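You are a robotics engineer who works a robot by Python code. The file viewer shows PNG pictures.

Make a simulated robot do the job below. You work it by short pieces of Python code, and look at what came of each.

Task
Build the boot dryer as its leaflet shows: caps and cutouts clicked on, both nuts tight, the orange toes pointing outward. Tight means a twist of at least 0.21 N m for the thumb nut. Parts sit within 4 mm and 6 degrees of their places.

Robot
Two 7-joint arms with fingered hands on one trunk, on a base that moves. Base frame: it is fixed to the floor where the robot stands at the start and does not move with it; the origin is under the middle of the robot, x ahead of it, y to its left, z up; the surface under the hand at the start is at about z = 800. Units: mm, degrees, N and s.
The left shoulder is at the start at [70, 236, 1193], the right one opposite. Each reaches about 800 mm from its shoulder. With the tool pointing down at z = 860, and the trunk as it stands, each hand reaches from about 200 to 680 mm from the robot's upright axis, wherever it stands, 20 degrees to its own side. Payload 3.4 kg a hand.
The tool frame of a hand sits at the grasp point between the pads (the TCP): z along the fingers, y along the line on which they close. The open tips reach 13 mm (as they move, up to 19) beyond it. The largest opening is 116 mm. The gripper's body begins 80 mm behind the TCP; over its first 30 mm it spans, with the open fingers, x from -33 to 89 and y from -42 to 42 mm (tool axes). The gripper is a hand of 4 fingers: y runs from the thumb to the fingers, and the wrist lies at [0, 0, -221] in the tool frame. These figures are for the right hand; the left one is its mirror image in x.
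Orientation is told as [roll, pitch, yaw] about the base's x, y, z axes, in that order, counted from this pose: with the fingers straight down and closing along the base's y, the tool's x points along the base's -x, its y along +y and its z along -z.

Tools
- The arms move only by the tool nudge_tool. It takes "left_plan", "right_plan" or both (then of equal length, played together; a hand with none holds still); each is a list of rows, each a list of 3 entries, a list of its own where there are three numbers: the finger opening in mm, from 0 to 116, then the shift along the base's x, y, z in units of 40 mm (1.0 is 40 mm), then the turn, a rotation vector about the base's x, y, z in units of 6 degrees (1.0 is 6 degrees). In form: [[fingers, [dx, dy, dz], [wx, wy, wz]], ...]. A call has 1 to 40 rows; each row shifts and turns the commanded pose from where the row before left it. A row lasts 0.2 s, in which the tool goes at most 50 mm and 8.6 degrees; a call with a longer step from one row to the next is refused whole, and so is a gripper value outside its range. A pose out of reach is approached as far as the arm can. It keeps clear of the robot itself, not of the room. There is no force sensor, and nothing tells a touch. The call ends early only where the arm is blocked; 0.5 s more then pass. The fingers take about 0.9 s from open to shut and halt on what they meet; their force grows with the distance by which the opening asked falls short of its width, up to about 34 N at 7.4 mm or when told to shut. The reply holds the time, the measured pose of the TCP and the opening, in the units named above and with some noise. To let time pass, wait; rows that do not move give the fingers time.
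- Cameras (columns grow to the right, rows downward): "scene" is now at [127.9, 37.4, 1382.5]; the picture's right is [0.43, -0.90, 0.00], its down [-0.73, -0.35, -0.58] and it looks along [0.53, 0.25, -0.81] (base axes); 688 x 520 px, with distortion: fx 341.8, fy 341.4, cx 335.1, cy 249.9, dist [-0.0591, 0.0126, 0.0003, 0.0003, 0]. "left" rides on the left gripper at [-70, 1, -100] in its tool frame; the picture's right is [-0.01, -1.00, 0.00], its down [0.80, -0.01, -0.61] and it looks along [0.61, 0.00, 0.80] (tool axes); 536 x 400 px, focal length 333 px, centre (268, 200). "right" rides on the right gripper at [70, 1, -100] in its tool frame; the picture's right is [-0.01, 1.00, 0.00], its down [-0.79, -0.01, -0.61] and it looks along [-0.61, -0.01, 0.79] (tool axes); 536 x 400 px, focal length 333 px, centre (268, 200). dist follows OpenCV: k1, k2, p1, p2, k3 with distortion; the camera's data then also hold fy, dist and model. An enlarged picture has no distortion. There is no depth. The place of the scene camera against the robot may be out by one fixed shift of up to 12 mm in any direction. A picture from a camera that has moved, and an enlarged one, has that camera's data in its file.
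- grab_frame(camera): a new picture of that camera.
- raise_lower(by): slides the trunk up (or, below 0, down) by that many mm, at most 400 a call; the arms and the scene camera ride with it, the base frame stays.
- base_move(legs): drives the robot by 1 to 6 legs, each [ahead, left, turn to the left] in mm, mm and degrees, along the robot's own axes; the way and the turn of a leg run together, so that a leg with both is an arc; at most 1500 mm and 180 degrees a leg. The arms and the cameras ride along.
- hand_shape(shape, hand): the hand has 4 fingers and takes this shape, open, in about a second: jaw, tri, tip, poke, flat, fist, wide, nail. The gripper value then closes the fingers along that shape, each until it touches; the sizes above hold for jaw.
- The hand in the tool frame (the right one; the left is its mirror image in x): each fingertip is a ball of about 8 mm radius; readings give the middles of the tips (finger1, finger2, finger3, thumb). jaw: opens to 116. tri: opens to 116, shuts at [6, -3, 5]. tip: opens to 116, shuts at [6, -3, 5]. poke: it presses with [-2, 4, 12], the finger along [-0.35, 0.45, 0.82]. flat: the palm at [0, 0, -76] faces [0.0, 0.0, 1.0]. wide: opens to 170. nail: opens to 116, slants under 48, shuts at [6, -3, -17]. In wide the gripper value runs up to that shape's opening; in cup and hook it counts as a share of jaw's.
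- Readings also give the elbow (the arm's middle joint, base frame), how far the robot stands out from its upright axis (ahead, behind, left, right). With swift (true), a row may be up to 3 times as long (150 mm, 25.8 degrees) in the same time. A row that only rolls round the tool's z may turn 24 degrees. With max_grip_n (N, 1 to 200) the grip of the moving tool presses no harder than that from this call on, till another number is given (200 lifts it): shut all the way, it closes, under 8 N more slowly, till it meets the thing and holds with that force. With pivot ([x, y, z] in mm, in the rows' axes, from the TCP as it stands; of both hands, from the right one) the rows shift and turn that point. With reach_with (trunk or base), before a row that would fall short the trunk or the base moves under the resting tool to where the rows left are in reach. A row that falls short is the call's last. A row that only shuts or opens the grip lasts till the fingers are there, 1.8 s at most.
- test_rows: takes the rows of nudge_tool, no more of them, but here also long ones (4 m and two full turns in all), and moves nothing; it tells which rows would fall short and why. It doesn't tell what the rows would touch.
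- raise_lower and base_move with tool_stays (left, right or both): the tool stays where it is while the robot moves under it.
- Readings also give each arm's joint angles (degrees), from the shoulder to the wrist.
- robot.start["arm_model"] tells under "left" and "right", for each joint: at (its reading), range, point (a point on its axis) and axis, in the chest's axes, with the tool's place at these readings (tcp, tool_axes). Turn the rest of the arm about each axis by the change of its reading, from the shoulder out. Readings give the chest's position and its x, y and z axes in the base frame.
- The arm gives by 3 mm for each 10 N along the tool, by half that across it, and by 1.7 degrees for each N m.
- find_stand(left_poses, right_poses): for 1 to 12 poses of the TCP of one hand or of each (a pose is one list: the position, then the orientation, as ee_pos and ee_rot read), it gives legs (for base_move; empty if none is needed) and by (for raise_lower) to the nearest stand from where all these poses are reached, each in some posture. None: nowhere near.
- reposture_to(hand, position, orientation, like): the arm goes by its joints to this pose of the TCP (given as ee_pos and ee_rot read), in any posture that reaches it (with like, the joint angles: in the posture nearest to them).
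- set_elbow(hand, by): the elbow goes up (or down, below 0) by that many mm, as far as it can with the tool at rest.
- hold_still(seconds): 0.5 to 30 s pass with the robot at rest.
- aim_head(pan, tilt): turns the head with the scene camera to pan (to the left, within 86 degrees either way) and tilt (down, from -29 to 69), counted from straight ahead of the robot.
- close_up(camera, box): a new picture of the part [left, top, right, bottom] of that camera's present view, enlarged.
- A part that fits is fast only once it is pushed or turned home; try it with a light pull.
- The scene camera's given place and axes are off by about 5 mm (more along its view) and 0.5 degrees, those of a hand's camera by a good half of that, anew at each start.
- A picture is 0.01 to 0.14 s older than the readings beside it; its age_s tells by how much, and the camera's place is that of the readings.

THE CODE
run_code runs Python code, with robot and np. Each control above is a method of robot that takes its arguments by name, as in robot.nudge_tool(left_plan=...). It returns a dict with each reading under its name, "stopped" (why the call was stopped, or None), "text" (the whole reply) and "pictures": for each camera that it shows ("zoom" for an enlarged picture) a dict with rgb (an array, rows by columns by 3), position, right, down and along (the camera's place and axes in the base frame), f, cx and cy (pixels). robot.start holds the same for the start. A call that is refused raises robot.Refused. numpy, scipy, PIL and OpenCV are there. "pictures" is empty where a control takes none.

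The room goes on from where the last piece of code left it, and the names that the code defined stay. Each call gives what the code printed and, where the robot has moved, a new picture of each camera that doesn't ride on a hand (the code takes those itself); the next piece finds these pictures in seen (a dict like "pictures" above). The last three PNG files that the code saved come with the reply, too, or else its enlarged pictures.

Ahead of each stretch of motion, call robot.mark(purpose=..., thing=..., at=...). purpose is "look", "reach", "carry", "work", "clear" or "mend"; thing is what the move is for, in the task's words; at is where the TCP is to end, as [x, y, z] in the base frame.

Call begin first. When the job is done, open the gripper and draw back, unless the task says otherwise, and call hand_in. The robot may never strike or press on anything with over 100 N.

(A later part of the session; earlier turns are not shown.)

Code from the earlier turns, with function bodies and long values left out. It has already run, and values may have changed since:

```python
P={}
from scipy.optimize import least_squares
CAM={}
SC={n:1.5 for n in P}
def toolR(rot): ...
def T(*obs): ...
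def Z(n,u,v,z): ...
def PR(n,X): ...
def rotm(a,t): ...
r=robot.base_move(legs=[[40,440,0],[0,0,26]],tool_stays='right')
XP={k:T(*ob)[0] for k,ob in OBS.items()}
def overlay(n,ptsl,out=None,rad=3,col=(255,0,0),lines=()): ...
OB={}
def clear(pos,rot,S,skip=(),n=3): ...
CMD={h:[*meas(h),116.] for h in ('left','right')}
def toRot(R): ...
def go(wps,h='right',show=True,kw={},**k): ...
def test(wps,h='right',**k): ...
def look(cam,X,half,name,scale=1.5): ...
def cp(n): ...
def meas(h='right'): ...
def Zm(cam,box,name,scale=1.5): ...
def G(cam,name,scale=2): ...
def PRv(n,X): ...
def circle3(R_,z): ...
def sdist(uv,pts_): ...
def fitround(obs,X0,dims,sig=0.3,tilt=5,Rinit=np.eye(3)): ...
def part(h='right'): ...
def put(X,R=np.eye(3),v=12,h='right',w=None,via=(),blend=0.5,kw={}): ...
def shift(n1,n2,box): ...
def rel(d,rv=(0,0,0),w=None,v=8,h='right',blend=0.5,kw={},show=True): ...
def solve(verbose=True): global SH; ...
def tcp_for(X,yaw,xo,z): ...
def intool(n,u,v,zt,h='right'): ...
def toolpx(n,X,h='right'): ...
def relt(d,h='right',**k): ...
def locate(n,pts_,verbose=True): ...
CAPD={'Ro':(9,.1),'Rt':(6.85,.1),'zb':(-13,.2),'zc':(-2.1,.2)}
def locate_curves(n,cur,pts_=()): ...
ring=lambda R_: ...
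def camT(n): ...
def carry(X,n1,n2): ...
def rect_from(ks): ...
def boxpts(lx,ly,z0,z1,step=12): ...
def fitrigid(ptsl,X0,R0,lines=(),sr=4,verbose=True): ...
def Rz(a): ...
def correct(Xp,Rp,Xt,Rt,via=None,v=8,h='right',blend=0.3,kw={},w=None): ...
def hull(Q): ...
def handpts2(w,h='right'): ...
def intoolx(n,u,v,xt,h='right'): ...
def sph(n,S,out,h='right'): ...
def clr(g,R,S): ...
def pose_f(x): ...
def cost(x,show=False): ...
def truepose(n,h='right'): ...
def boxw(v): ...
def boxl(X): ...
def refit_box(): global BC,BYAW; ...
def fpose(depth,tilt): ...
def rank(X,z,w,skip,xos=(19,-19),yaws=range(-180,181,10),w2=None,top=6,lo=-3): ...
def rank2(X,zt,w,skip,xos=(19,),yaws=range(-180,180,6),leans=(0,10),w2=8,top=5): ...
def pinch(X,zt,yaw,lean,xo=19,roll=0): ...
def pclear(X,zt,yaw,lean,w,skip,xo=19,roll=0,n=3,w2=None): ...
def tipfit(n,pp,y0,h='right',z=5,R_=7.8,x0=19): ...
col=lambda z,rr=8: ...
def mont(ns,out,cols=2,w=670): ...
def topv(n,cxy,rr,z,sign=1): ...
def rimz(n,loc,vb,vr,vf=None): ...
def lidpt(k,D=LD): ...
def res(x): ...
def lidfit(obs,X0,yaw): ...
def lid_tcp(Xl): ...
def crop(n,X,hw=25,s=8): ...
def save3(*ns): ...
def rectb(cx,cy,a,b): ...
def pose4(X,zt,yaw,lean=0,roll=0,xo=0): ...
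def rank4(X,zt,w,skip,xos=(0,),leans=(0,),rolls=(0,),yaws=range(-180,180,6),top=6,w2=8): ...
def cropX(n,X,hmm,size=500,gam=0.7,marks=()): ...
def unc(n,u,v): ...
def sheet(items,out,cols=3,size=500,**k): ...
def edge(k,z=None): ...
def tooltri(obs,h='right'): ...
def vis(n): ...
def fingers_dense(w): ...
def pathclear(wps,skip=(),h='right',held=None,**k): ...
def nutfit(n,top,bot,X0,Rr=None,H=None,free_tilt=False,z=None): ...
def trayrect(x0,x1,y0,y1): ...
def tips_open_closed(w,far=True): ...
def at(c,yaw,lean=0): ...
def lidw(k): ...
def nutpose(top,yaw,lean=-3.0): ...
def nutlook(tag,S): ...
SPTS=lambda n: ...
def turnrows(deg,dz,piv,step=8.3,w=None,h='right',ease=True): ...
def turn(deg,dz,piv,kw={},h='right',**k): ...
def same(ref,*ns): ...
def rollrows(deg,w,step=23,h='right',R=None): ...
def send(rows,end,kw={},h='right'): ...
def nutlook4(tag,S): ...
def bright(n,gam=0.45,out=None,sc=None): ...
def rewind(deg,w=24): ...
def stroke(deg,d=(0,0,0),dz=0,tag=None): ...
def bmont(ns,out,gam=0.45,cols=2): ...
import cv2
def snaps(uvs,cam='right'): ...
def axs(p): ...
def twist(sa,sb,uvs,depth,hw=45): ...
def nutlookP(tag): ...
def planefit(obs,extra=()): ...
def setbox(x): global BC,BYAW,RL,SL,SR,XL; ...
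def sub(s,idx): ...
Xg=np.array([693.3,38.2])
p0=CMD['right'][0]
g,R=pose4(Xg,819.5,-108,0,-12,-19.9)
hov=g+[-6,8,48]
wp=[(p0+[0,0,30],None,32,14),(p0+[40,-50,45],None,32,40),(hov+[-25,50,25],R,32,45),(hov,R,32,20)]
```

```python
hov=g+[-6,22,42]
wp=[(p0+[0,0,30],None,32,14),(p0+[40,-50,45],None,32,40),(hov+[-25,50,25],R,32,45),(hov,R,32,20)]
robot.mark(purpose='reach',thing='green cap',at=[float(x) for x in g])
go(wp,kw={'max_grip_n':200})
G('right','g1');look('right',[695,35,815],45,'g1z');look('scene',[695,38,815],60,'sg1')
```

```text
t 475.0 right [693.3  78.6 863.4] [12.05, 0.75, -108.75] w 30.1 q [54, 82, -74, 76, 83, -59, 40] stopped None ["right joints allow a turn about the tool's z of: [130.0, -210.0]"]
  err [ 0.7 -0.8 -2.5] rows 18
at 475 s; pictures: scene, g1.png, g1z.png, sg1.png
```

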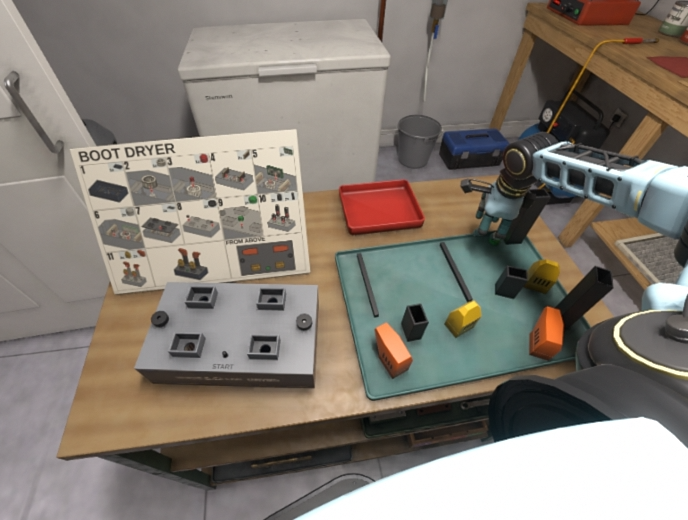

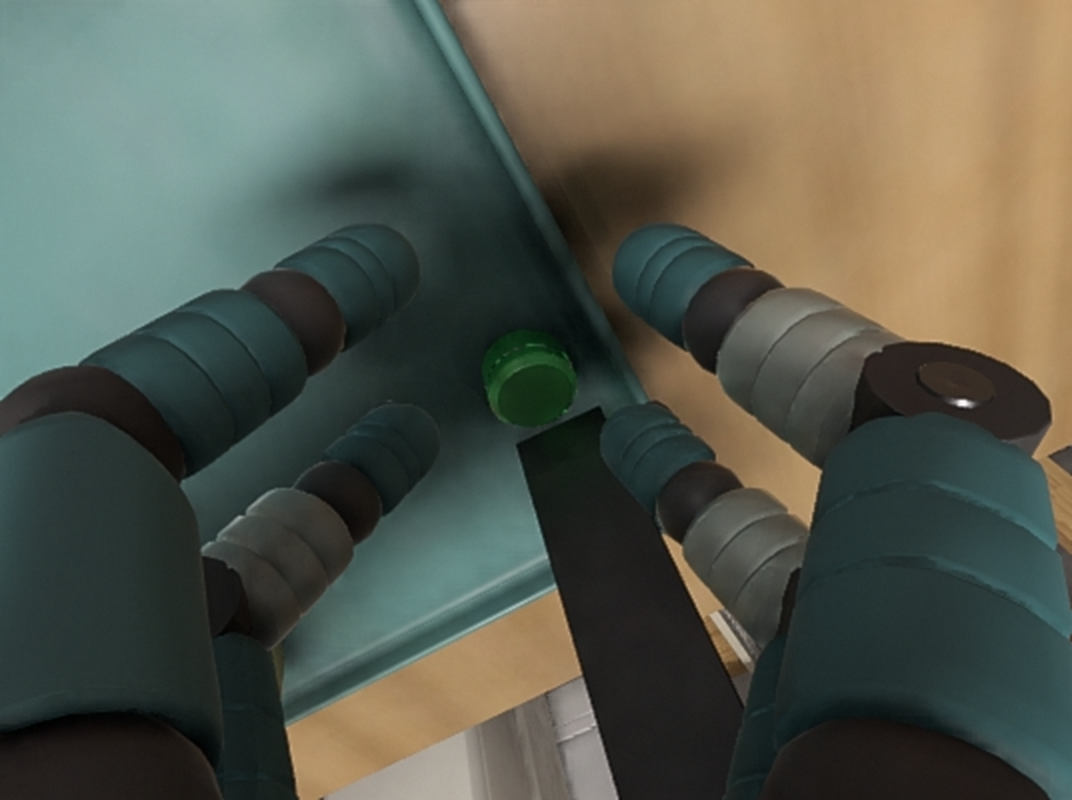

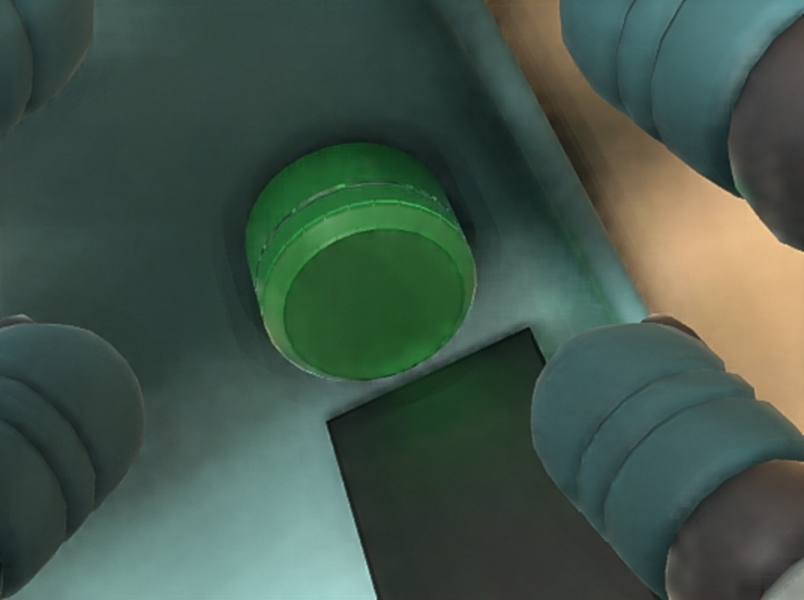

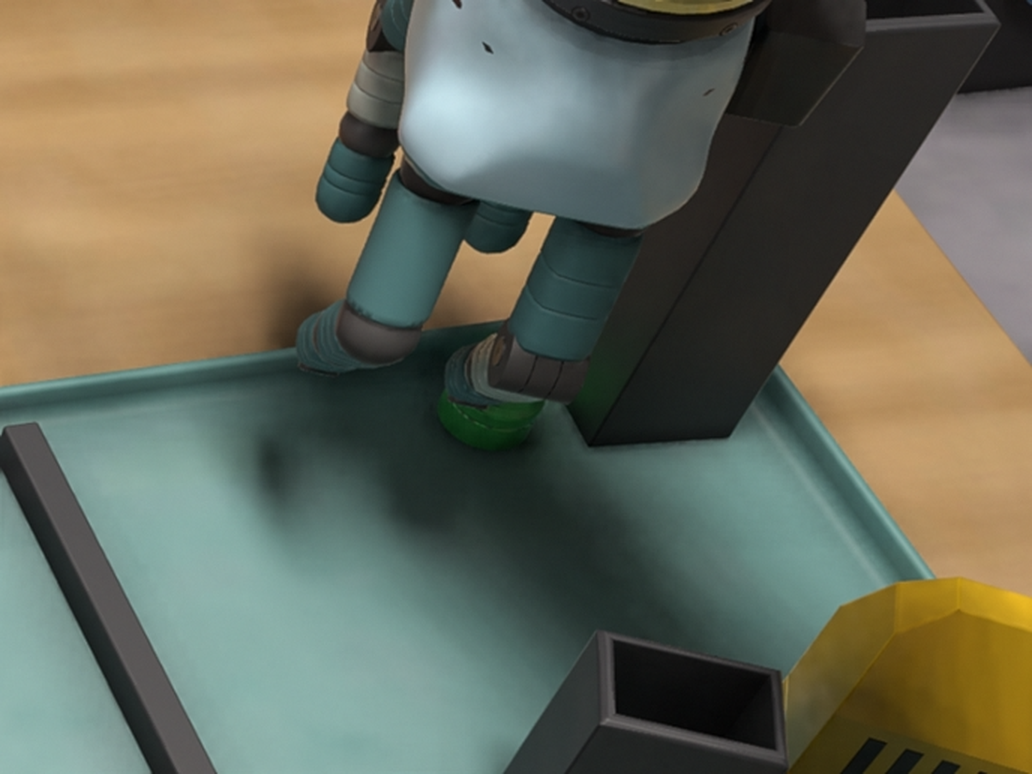

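```python
GD={'Ro':(12,0.3),'Rt':(9.8,1),'zb':(-13,0.4),'zc':(-2.1,0.4)}
obs=[('g1z','Rt',0,[(380,229),(340,240),(305,266),(285,310),(300,355),(350,378),(410,368),(450,335),(464,290),(448,252),(415,233)]),
     ('g1z','Ro','zc',[(380,201),(335,211),(290,242),(262,290),(425,210),(460,236),(476,280),(270,340)]),
     ('g1z','Ro','zb',[(355,143),(310,152),(270,181),(249,220),(400,150),(430,172)])]
Xc,Rc=fitround(obs,[693,38,819],GD,tilt=0.5)
print('t2 foot',Z('g1z',328,422,806.3),Z('g1z',529,328,806.3),np.linalg.norm(Z('g1z',328,422,806.3)-Z('g1z',529,328,806.3)))
for uv in ((484,0),(560,140),(648,316)): print('rim out',Z('g1z',*uv,812))
for uv in ((428,0),(515,150),(605,310)): print('rim in',Z('g1z',*uv,812))
for uv in ((440,0),(540,195),(650,400)): print('rim out G',Z('g1',*uv,812))
for uv in ((412,0),(518,195),(600,340)): print('rim in G',Z('g1',*uv,812))
print('scene t2',Z('sg1',590,446,806.3),Z('sg1',730,437,806.3),Z('sg1',568,404,806.3),Z('sg1',997,22,954.3))
print(meas('right')[0])
```

```text
pos [692.18, 43.86, 825.44] tilt [0.06, 0.03] {'Ro': 11.61, 'Rt': 9.61, 'zb': -14.06, 'zc': -2.08} sd [0.26, 4.66, 6.01, 0.46, 0.4] rms 0.73
t2 foot [680.2  14.9 806.3] [707.8  16.6 806.3] 27.715376925458838
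rim out [714.7  64.8 812. ]
rim out [717.8  45.  812. ]
rim out [721.5  16.1 812. ]
rim in [709.3  67.3 812. ]
rim in [712.7  46.1 812. ]
rim in [716.7  19.6 812. ]
rim out G [705.5 129.9 812. ]
rim out G [711.2  86.9 812. ]
rim out G [721.8  16.3 812. ]
rim in G [700.6 131.7 812. ]
rim in G [706.5  89.  812. ]
rim in G [713.6  43.1 812. ]
scene t2 [680.3  13.3 806.3] [682.3 -26.1 806.3] [695.6  13.9 806.3] [682.7 -25.  954.3]
[693.3  78.6 863.4]
at 475 s; pictures: none, as the robot has not moved
```

```python
def rescap(x):
    X=np.array([x[0],x[1],806.5+x[2]]);d={'Ro':x[3],'Rt':x[4],'zb':-x[2],'zc':x[5]};o=[]
    for n,rk,zk,pp in obs: o.append(sdist(PRv(n,circle3(d[rk],d[zk] if zk else 0)+X),np.array(pp,float)))
    return np.concatenate(o)
s=least_squares(rescap,[693,38,13,12,10,-2]);print(s.x.round(2).tolist(),np.sqrt(np.mean(s.fun**2)))
Xg=s.x[:2].copy();GH=s.x[2]
overlay('sg1',[],lines=[circle3(s.x[3],0)+[*Xg,806.5],circle3(s.x[3],0)+[*Xg,806.5+GH-2]],out='o1')
Zm('right',[220,70,340,160],'g1r');bright('g1r',0.6)
```

```text
[691.99, 40.58, 14.74, 11.92, 9.91, -2.23] 0.7731922495667344
at 475 s; pictures: o1.png, g1r.png
```

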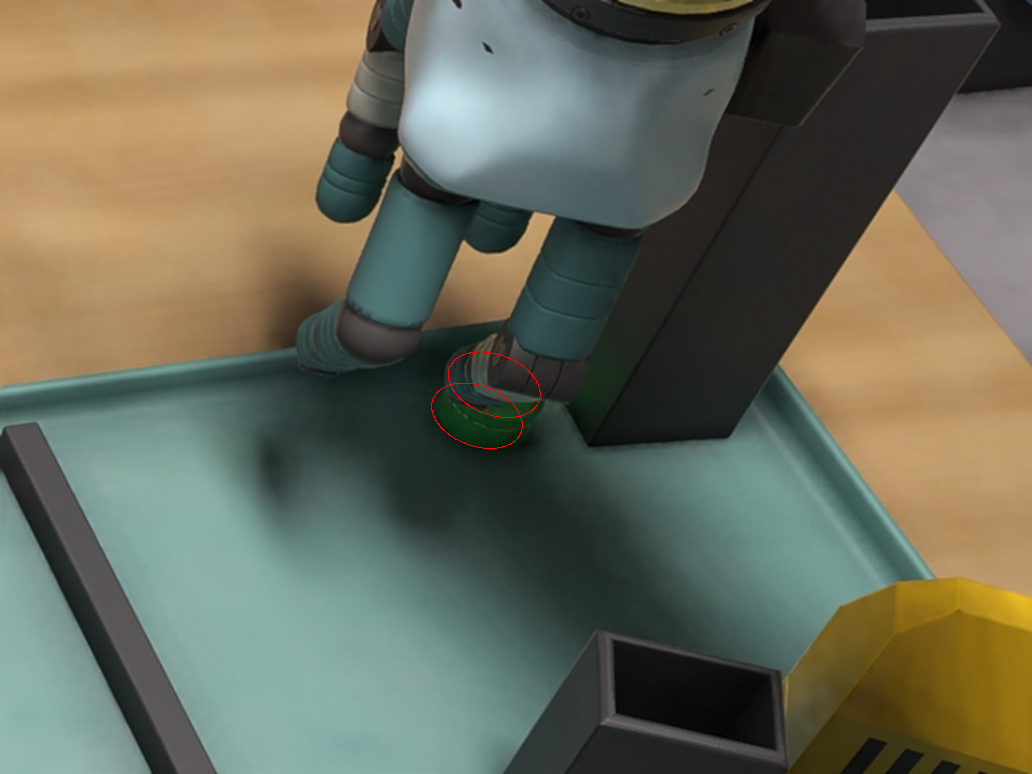

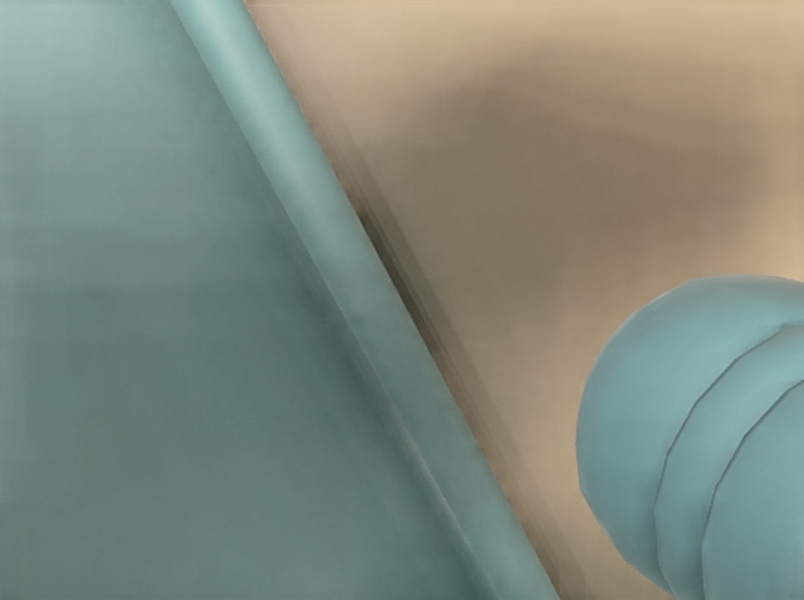

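```python
nr=np.array([0.9907,0.136]);tr=np.array([-0.136,0.9907]);a0=np.array([713.3,43.1])
OB['rimB']=(np.array([a0-85*tr,a0-85*tr+5.5*nr,a0+400*tr+5.5*nr,a0+400*tr]),800,814.5)
OB['t2']=(np.array([[682.3,-25],[709.8,-23.4],[707.8,16.6],[680.2,14.9]]),806,955)
OFF=np.array([0.7,-0.8,-3.0])
def poseF(F,yaw,roll,w):
    R=toolR([0,0,yaw])@rotm([1,0,0],np.radians(roll));return np.array(F)-R@[-19.9,w/2+8-0.9,4.7],R
u=np.array([0.951,-0.309])
W=[]
for s_,z_,yaw,roll,w in ((23,836,-108,-11,31),(22.5,824.3,-108,-10.5,31),(12,824,-106,-9,31),(2,823.5,-100,-7,31),(-6.5,820.5,-96,-3,31),(-3,816.3,-96,0,31)):
    g,R=poseF([*(Xg+s_*u),z_],yaw,roll,w);S=fingers_dense(w);Wd=g+S[:,:3]@R.T
    print(s_,g,clear(g,toRot(R),S,skip=('green',),n=3),round((Wd[:,2]-S[:,3]).min()-806.3,1));W.append((g-OFF,R,w))
wp=[W[0]+(14,),W[1]+(7,)]+[x+(7,) for x in W[2:]]
test(wp,blend=0.4)
```

```text
23 [698.1  59.5 836.3] [(6.4, 't2'), (13.4, 'rimB'), (64.6, 'rimR')] 12.6
22.5 [697.6  59.7 824.8] [(1.7, 'rimB'), (6.1, 't2'), (62.7, 'rimR')] 1.3
12 [686.7  62.4 825.1] [(1.4, 'rimB'), (9.2, 't2'), (55.9, 'sh1')] 2.2
2 [674.7  63.6 825.4] [(3.2, 'rimB'), (11.5, 't2'), (47.9, 'sh1')] 3.3
-6.5 [665.2  64.8 824. ] [(10.0, 'rimB'), (13.5, 't2'), (41.2, 'sh1')] 3.5
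-3 [668.7  63.7 821. ] [(5.1, 'rimB'), (7.5, 't2'), (45.9, 'y1')] 1.7
11 every row is in reach
right fingertips at the last pose, as now bent (base frame): [[694.0, 79.0, 815.0], [689.0, 42.0, 815.0], [642.0, 47.0, 815.0], [646.0, 85.0, 815.0]]
at 475 s; pictures: scene
```

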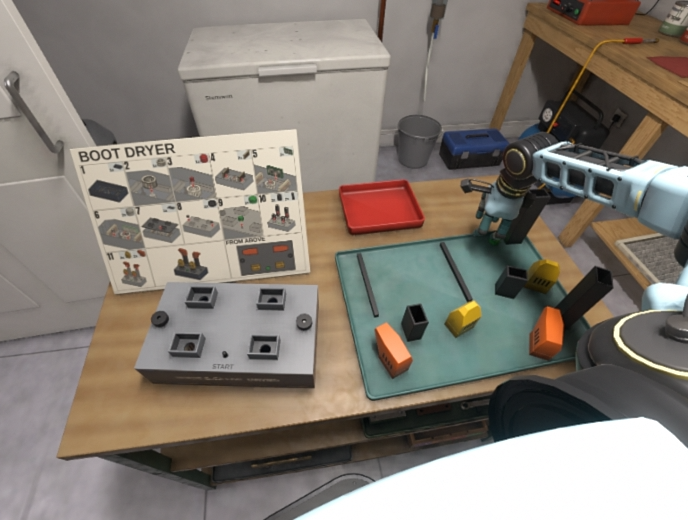

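```python
go([(W[0][0],W[0][1],31,14),(W[1][0]+[0,0,4],W[1][1],31,7)],blend=0.5)
G('right','g2');look('right',[695,38,818],40,'g2z');look('scene',[695,45,815],45,'sg2');bright('g2z',0.6);bright('sg2',0.7)
```

```text
t 476.6 right [697.5  59.1 828.2] [10.83, 0.32, -108.76] w 30.1 q [51, 78, -75, 66, 86, -56, 33] stopped None ["right joints allow a turn about the tool's z of: [130.0, -200.0]"]
  err [ 0.6 -1.4 -3.6] rows 6
at 477 s; pictures: scene, g2.png, g2z.png, sg2.png
```

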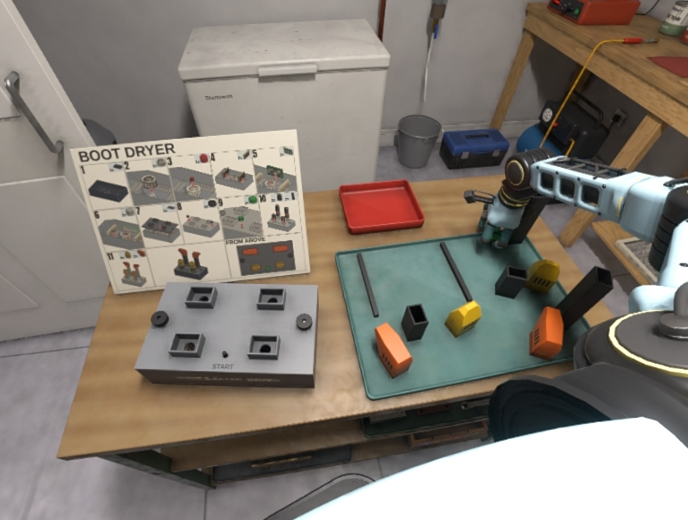

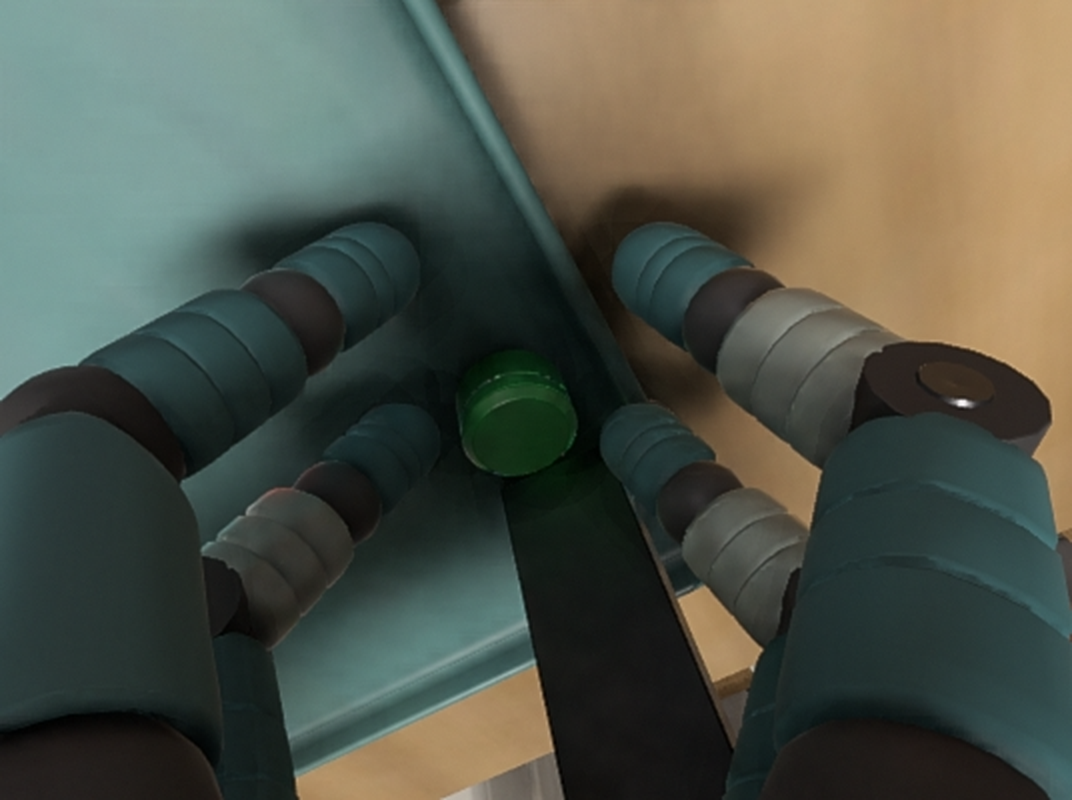

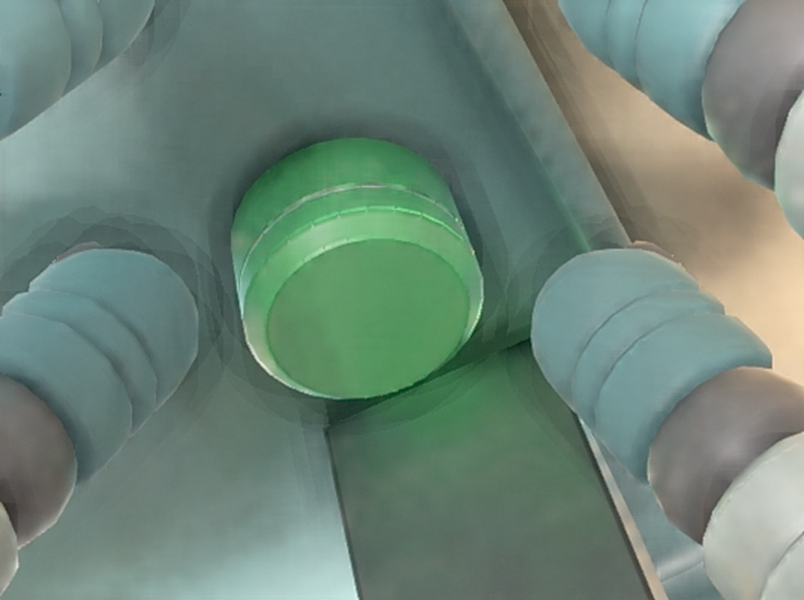

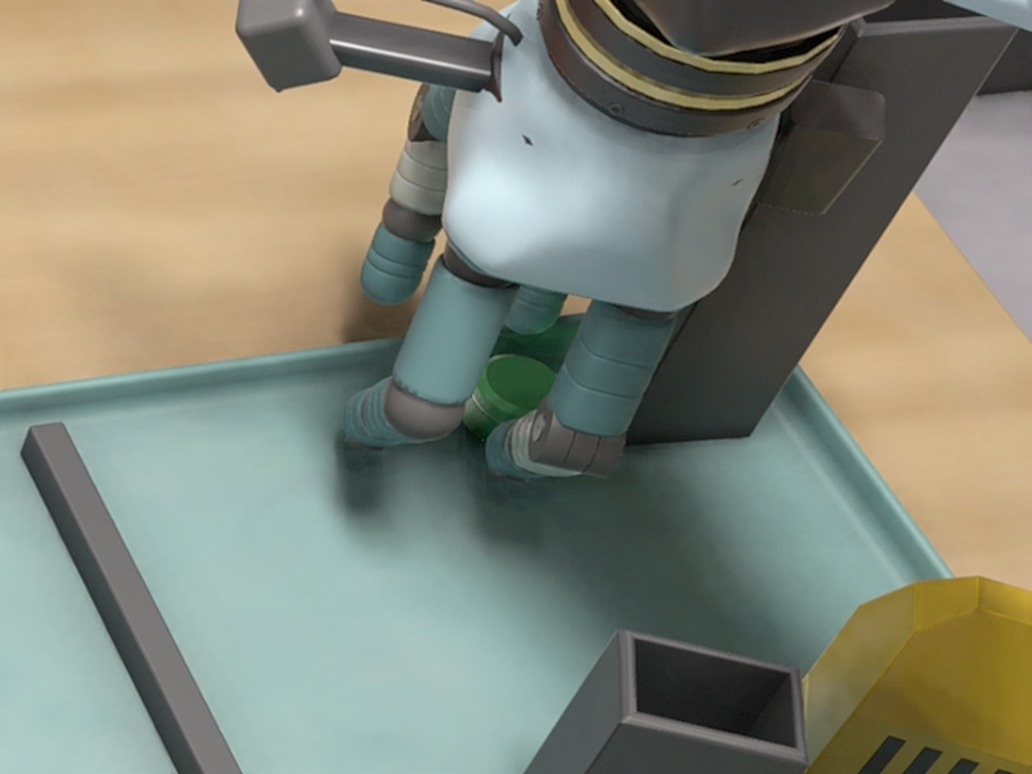

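```python
obs2=[('g2z','Rt',0,[(375,238),(330,246),(290,273),(267,325),(283,370),(340,396),(410,385),(455,348),(470,303),(455,267),(420,245)]),
     ('g2z','Ro','zc',[(370,206),(325,214),(280,240),(250,280),(420,213),(460,240),(483,290),(248,335)]),
     ('g2z','Ro','zb',[(355,138),(310,146),(265,175),(237,215),(400,146),(435,172)])]
GD={'Ro':(12,0.01),'Rt':(10,0.3),'zb':(-14.8,0.4),'zc':(-2.1,0.3)}
X1,_=fitround(obs,[693,38,819],GD,tilt=0.5);X2,_=fitround(obs2,[693,38,819],GD,tilt=0.5)
GD0={'Ro':(12,1),'Rt':(10,1),'zb':(-14.8,1),'zc':(-2.1,0.3)}
fitround(obs+obs2,[693,38,819],GD0,tilt=0.5)
pt,Rt=meas('right');Ff=pt+Rt@[-19.9,22.6,4.7];Ft=pt+Rt@[-19.9,-24.4,4.7];print(Ff,Ft,X2)
print('foot',Z('g2z',327,429,806.3),T(('g2z',327,429),('g1z',328,422)))
```

```text
pos [691.97, 39.91, 820.36] tilt [-0.09, 0.02] {'Ro': 12.0, 'Rt': 9.97, 'zb': -14.82, 'zc': -2.19} sd [0.07, 0.67, 0.89, 0.44, 0.39] rms 0.47
pos [691.39, 38.84, 820.04] tilt [-0.48, -0.32] {'Ro': 12.0, 'Rt': 10.11, 'zb': -14.61, 'zc': -2.45} sd [0.12, 0.61, 0.74, 0.61, 0.46] rms 0.71
pos [692.38, 46.26, 828.62] tilt [-0.23, -0.31] {'Ro': 11.13, 'Rt': 9.34, 'zb': -13.48, 'zc': -2.18} sd [0.08, 0.74, 0.91, 0.46, 0.44] rms 1.25
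[712.9  32.8 827.7] [669.2  47.7 818.9] [691.4  38.8 820. ]
foot [679.7  13.7 806.3] (array([681.2,  21.6, 814.2]), [0.2, 0.2])
at 477 s; pictures: none, as the robot has not moved
```

```python
cands=[]
for n in P:
    if n in CAM and n in SC:
        try:
            Xq=np.array([693,38 if list(P).index(n)>=list(P).index('sT3') else 23.5,815]);u_,v_=PR(n,Xq);H_,W_=P[n]['rgb'].shape[:2];q=cp(n)
            d=(Xq-q['position'])@q['along']
            if d>0 and 30<u_/SC[n]<W_-30 and 30<v_/SC[n]<H_-30:
                c=P[n]['rgb'][int(v_/SC[n])-3:int(v_/SC[n])+3,int(u_/SC[n])-3:int(u_/SC[n])+3].reshape(-1,3).mean(0)
                if c[1]>1.4*c[0] and c[1]>1.4*c[2]: cands.append((n,round(q['f']/d,2),round(d)))
        except Exception as e: pass
print(cands)
def greenw(n,Xq):
    im=P[n]['rgb'].astype(float);m=(im[...,1]>1.35*im[...,0]+2)&(im[...,1]>1.35*im[...,2]+2)
    nl,lab=cv2.connectedComponents(m.astype(np.uint8));u_,v_=PR(n,Xq)/SC[n];k=lab[int(v_),int(u_)]
    ys,xs=np.nonzero(lab==k);hull=cv2.convexHull(np.column_stack([xs,ys]).astype(np.float32))[:,0]
    return hull
for n,sc,d in cands:
    if CAM[n]!='scene' or sc<1.0: continue
    Xq=np.array([693,38 if list(P).index(n)>=list(P).index('sT3') else 23.5,815]);h=greenw(n,Xq)
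    e=(PR(n,Xq+[0,0,5])-PR(n,Xq));e/=np.linalg.norm(e);pn=np.array([-e[1],e[0]]);wpx=np.ptp(h@pn)+1
    c=np.array([PR(n,X)/SC[n] for X in circle3(12,0)+Xq]);print(n,sc,'diameter',round(24*wpx/np.ptp(c@pn),2))
```

```text
[('z3', np.float64(1.03), 762), ('r0', np.float64(0.66), 508), ('s0', np.float64(0.45), 762), ('s_small', np.float64(2.53), 762), ('r_small', np.float64(2.63), 508), ('s_under', np.float64(0.59), 762), ('s1', np.float64(0.45), 762), ('s2_tray', np.float64(1.19), 602), ('s2_tray2', np.float64(1.71), 602), ('r1', np.float64(0.66), 508), ('s3_rh', np.float64(1.34), 788), ('r2', np.float64(1.03), 323), ('r2z', np.float64(2.17), 323), ('s3_small', np.float64(2.51), 788), ('r3z', np.float64(2.76), 199), ('s4', np.float64(2.41), 788), ('r4z', np.float64(2.62), 167), ('r5z', np.float64(2.63), 169), ('r11', np.float64(1.5), 222), ('s11', np.float64(2.48), 791), ('s11z', np.float64(2.48), 791), ('s14z', np.float64(2.48), 792), ('r40', np.float64(1.69), 197), ('s40z', np.float64(2.32), 854), ('r50', np.float64(2.78), 120), ('r50z', np.float64(5.65), 120), ('s50z', np.float64(2.32), 853), ('s51z', np.float64(2.32), 852), ('sL4', np.float64(1.55), 852), ('sT1', np.float64(2.28), 854), ('M1', np.float64(1.69), 197), ('sT3', np.float64(0.94), 810), ('sM3', np.float64(2.39), 808), ('g1', np.float64(1.85), 181), ('g1z', np.float64(5.95), 181), ('g2', np.float64(2.36), 141), ('g2z', np.float64(6.56), 141), ('sg2', np.float64(2.44), 807)]
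z3 1.03 diameter 25.04
s_small 2.53 diameter 24.41
s2_tray 1.19 diameter 25.14
s2_tray2 1.71 diameter 24.68
s3_rh 1.34 diameter 25.02
s3_small 2.51 diameter 24.55
s4 2.41 diameter 23.63
s11 2.48 diameter 22.36
s11z 2.48 diameter 22.36
s14z 2.48 diameter 15.55
s40z 2.32 diameter 16.7
s50z 2.32 diameter 38.52
s51z 2.32 diameter 25.62
sL4 1.55 diameter 24.78
sT1 2.28 diameter 24.47
sM3 2.39 diameter 24.51
sg2 2.44 diameter 17.86
at 477 s; pictures: none, as the robot has not moved
```

```python
sh=np.array([-0.37,-1.1,-0.3])
wp=[(x[0]+sh,x[1],x[2],7) for x in W[1:]]
go(wp,blend=0.35)
G('right','g3');pt,Rt=meas('right');look('right',pt+Rt@[-19.9,-1,3],40,'g3z');look('scene',[680,45,815],45,'sg3');bright('g3z',0.6);bright('sg3',0.7)
```

```text
t 478.8 right [670.8  62.3 826.4] [1.3, 0.82, -97.32] w 32.1 q [51, 76, -74, 61, 93, -65, 15] stopped None ["right joints allow a turn about the tool's z of: [150.0, -180.0]"]
  err [ 3.  -0.9  2.8] rows 8
at 479 s; pictures: scene, g3.png, g3z.png, sg3.png
```

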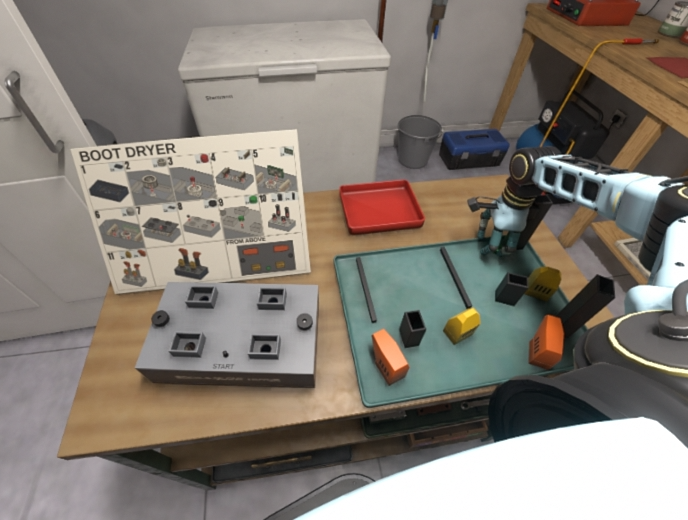

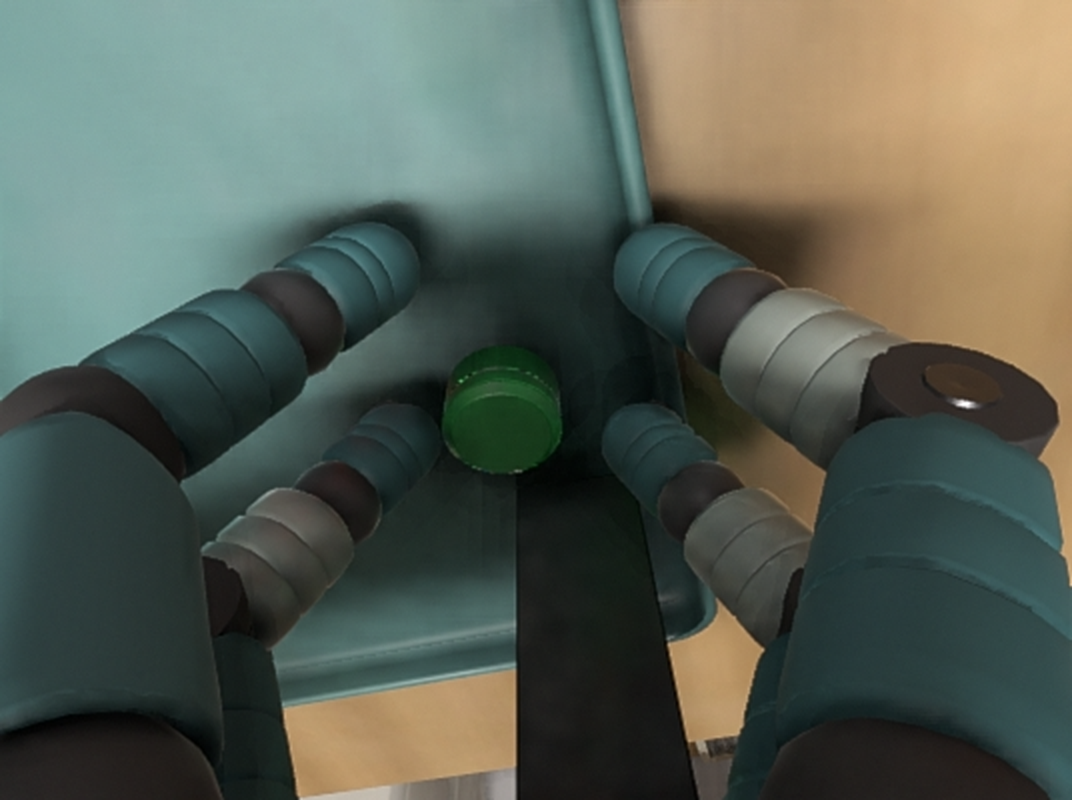

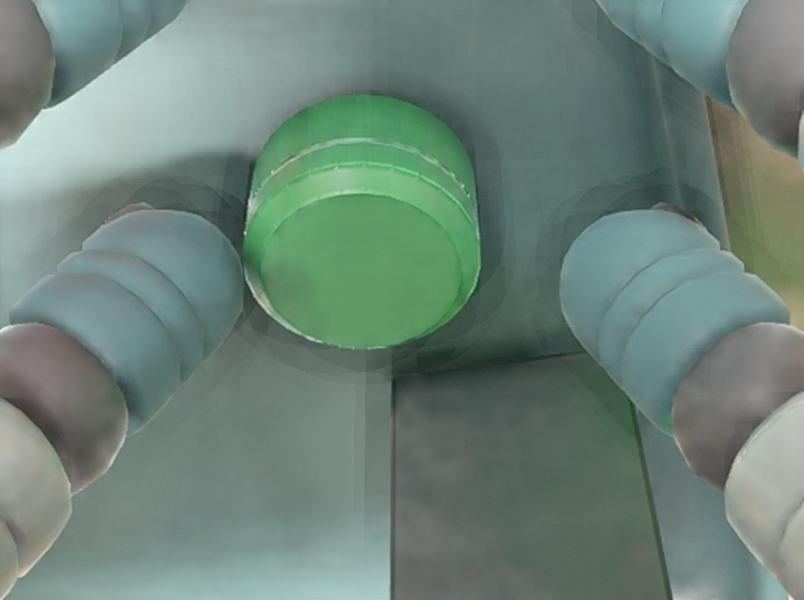

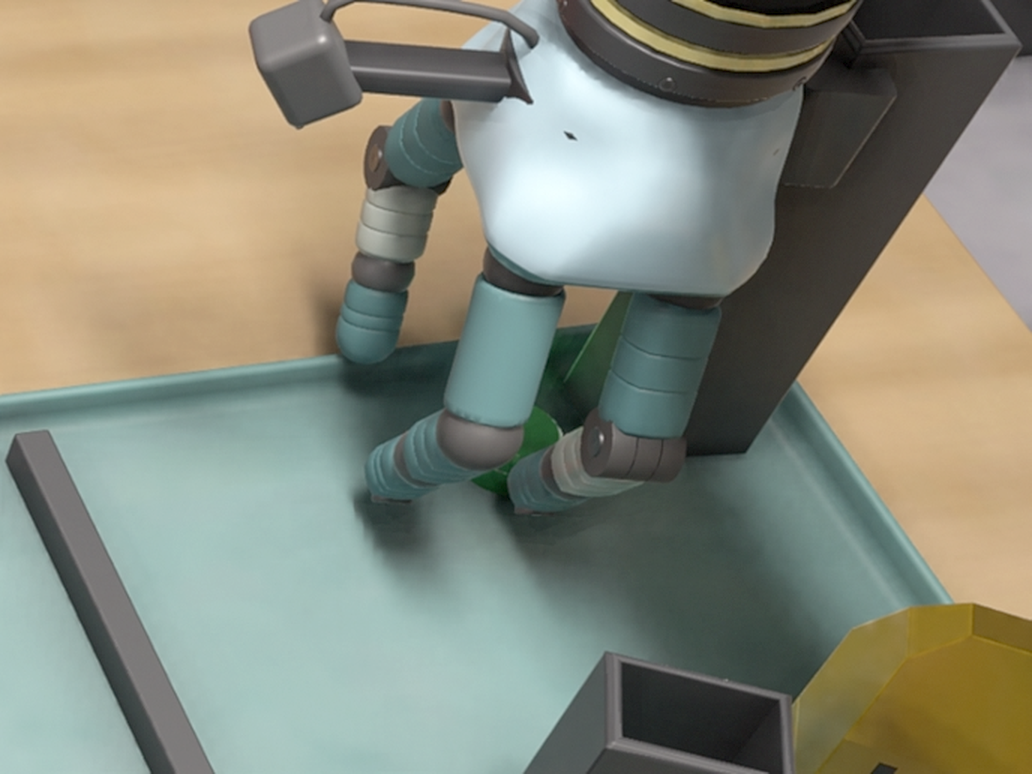

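```python
obs3=[('g3z','Rt',0,[(362,194),(320,202),(282,227),(260,270),(275,312),(330,343),(400,342),(445,310),(462,268),(445,228),(405,203)]),
     ('g3z','Ro','zc',[(362,162),(320,170),(275,197),(250,230),(410,172),(455,202),(479,250),(246,265)]),
     ('g3z','Ro','zb',[(362,95),(320,102),(280,126),(255,165),(410,104),(450,130)])]
X3,R3=fitround(obs3,[668,46,820],GD,tilt=3)
pt,Rt=meas('right');print('tool',Rt.T@(X3-pt));print('foot',Z('g3z',393,379,805.5),Z('g3z',580,353,805.5))
for uv in ((617,0),(650,210),(686,410)): print('rim out',Z('g3',*uv,813))
print('scene t2',Z('sg3',746,452,806.3),Z('sg3',1019,43,954.3))
look('scene',[520,200,815],300,'sT4')
print('batten end',Z('sg3',14,433,818),Z('sg3',49,431,818),'before',Z('sg2',28,426,818),Z('sg2',63,423,818))
print(r['right_fingertips'])
```

```text
pos [663.32, 44.21, 819.51] tilt [0.73, 0.96] {'Ro': 12.0, 'Rt': 10.09, 'zb': -14.9, 'zc': -2.32} sd [0.12, 0.51, 0.66, 0.88, 0.62] rms 0.69
tool [-19.2  -5.1   6.4]
foot [662.2  15.9 805.5] [685.2  16.7 805.5]
rim out [691.9 116.1 813. ]
rim out [695.6  84.4 813. ]
rim out [701.8  40.1 813. ]
scene t2 [664.4 -22.7 806.3] [664.5 -21.9 954.3]
batten end [667.2 179.7 818. ] [667.6 170.2 818. ] before [682.2 176.6 818. ] [682.9 166.9 818. ]
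[[18.9, 28.0, 4.7], [-19.2, 24.1, 4.6], [-18.4, -23.9, 4.7], [19.3, -24.3, 5.3]]
at 479 s; pictures: sT4.png
```

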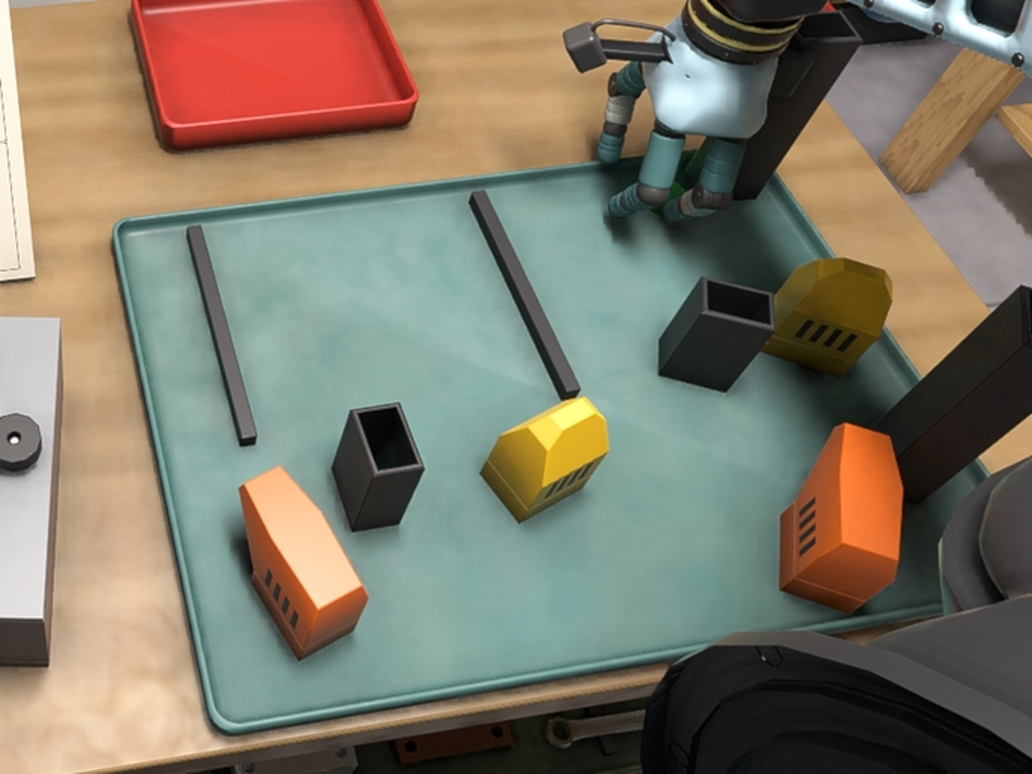

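```python
robot.mark(purpose='mend',thing='green cap',at=[665,63,821])
p,R,_=CMD['right']
R2=toolR([0,0,-75]);g2=np.array([X3[0],X3[1],0])-R2@[-19.9,-0.9+1.5,0]-OFF;g2[2]=p[2]+13
print(p,g2)
go([(p+[0,0,13],None,31,7),(g2,R2,30,7)],blend=0.3)
G('right','g4');pt,Rt=meas('right');look('right',pt+Rt@[-19.9,-1,10],40,'g4z');look('scene',[670,45,815],45,'sg4');bright('g4z',0.6);bright('sg4',0.7)
```

```text
[667.7  63.4 823.7] [656.9  64.1 836.7]
t 480.9 right [657.5  61.9 833.4] [0.25, 0.37, -75.97] w 28.9 q [50, 79, -73, 66, 93, -66, -4] stopped None ["right joints allow a turn about the tool's z of: [170.0, -160.0]"]
  err [ 0.6 -2.2 -3.3] rows 6
at 481 s; pictures: scene, g4.png, g4z.png, sg4.png
```

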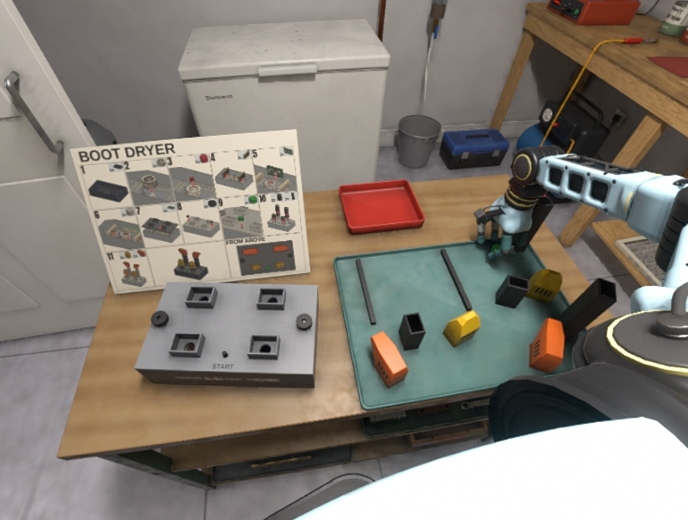

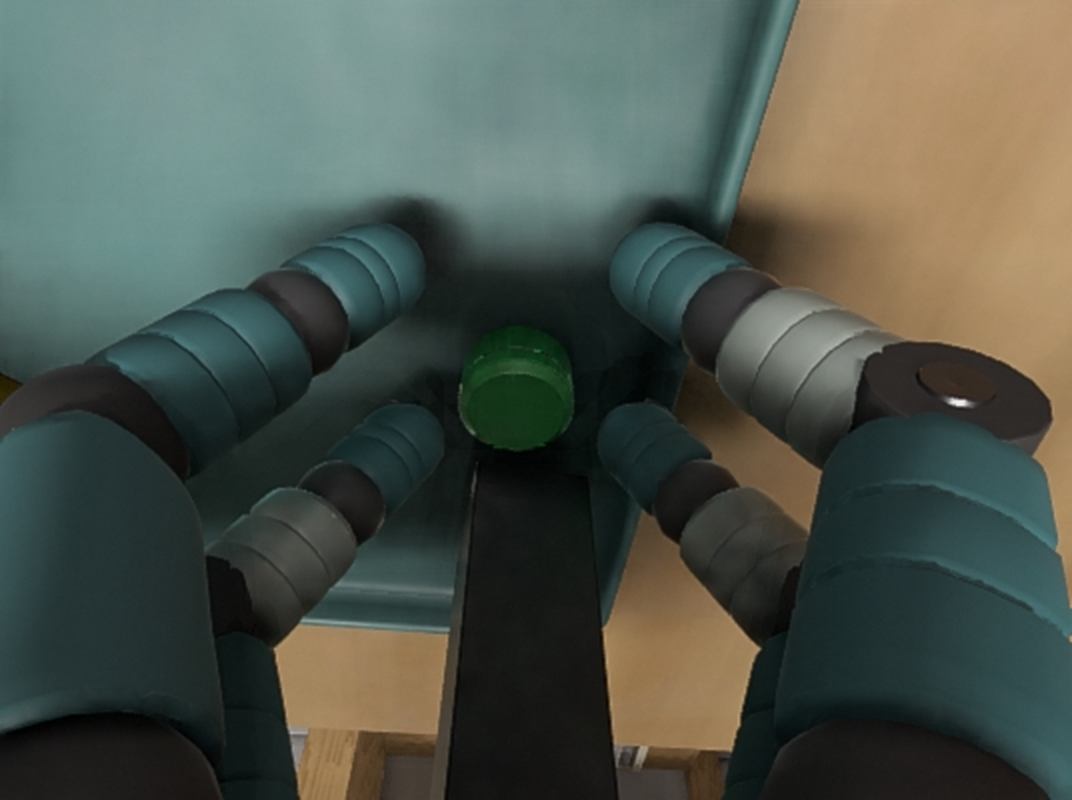

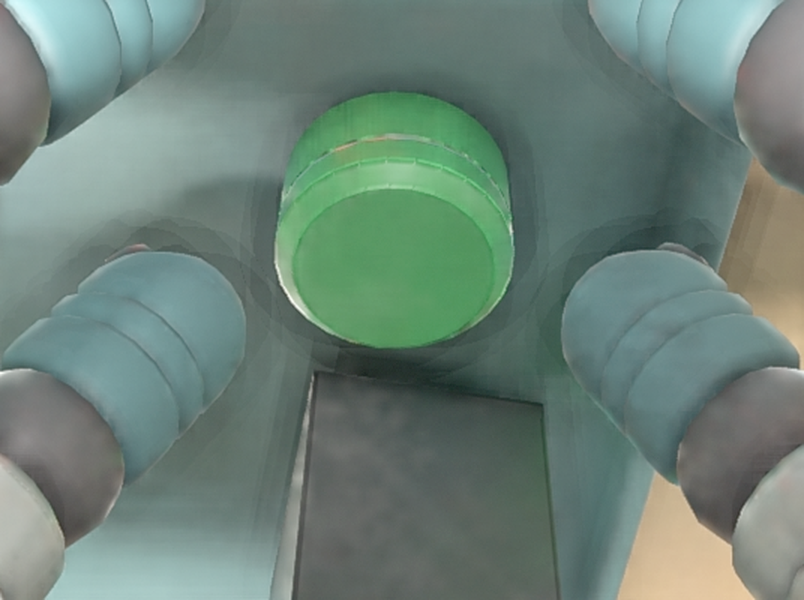

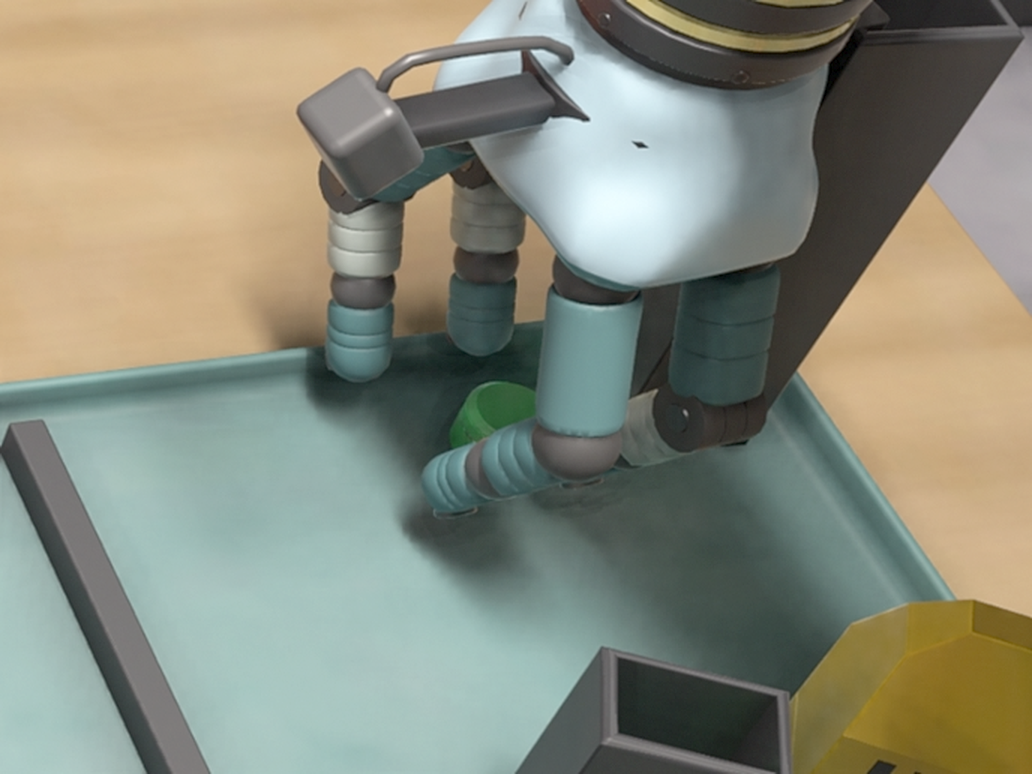

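```python
obs4=[('g4z','Rt',0,[(395,188),(352,196),(314,221),(292,262),(305,305),(360,343),(430,341),(477,305),(495,262),(478,222),(438,196)]),
     ('g4z','Ro','zc',[(395,158),(352,165),(308,190),(281,228),(440,166),(486,196),(512,243),(276,262)]),
     ('g4z','Ro','zb',[(398,92),(355,99),(315,121),(290,158),(445,101),(484,126)])]
X4,R4=fitround(obs4,[663,44,820],GD,tilt=1)
pt,Rt=meas('right');print('tool',Rt.T@(X4-pt));zf=X4[2]-14.8
print('foot',Z('g4z',315,372,zf),Z('g4z',543,403,zf))
for uv in ((800,0),(729,236),(642,510)): print('rim out',Rt.T@(Z('g4',*uv,zf+7)-pt))
print(r['right_fingertips'])
```

```text
pos [660.0, 43.92, 820.8] tilt [-0.09, 0.3] {'Ro': 12.0, 'Rt': 10.09, 'zb': -14.82, 'zc': -2.12} sd [0.11, 0.52, 0.72, 0.69, 0.54] rms 0.85
tool [-18.1  -1.9  12.4]
foot [656.4  15.3 806. ] [684.6  16.8 806. ]
rim out [54.8 42.4 20.9]
rim out [17.1 38.  20.6]
rim out [-55.2  28.5  20.1]
[[18.8, 23.4, 4.7], [-17.8, 23.3, 5.1], [-18.6, -22.4, 4.7], [19.9, -22.7, 5.0]]
at 481 s; pictures: none, as the robot has not moved
```

```python
p,R,_=CMD['right']
robot.mark(purpose='reach',thing='green cap',at=[float(x) for x in p+R@[1.8,-7,12.2]])
go([(p+R@[1.8,-3,5.5],None,29,6),(p+R@[1.8,-7,12.2],None,29,6)],blend=0.25)
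pt,Rt=meas('right');look('right',pt+Rt@[-19.9,-1,3],40,'g5z');bright('g5z',0.6);print(r['right_fingertips'])
```

```text
t 482.1 right [650.9  63.  821.9] [0.26, 0.3, -76.11] w 28.6 q [48, 79, -73, 67, 93, -64, -3] stopped None ["right joints allow a turn about the tool's z of: [170.0, -170.0]"]
  err [ 1.3 -1.  -2.6] rows 4
[[18.9, 22.1, 4.6], [-17.8, 23.3, 5.1], [-18.6, -22.4, 4.7], [19.9, -22.7, 5.0]]
at 482 s; pictures: scene, g5z.png
```

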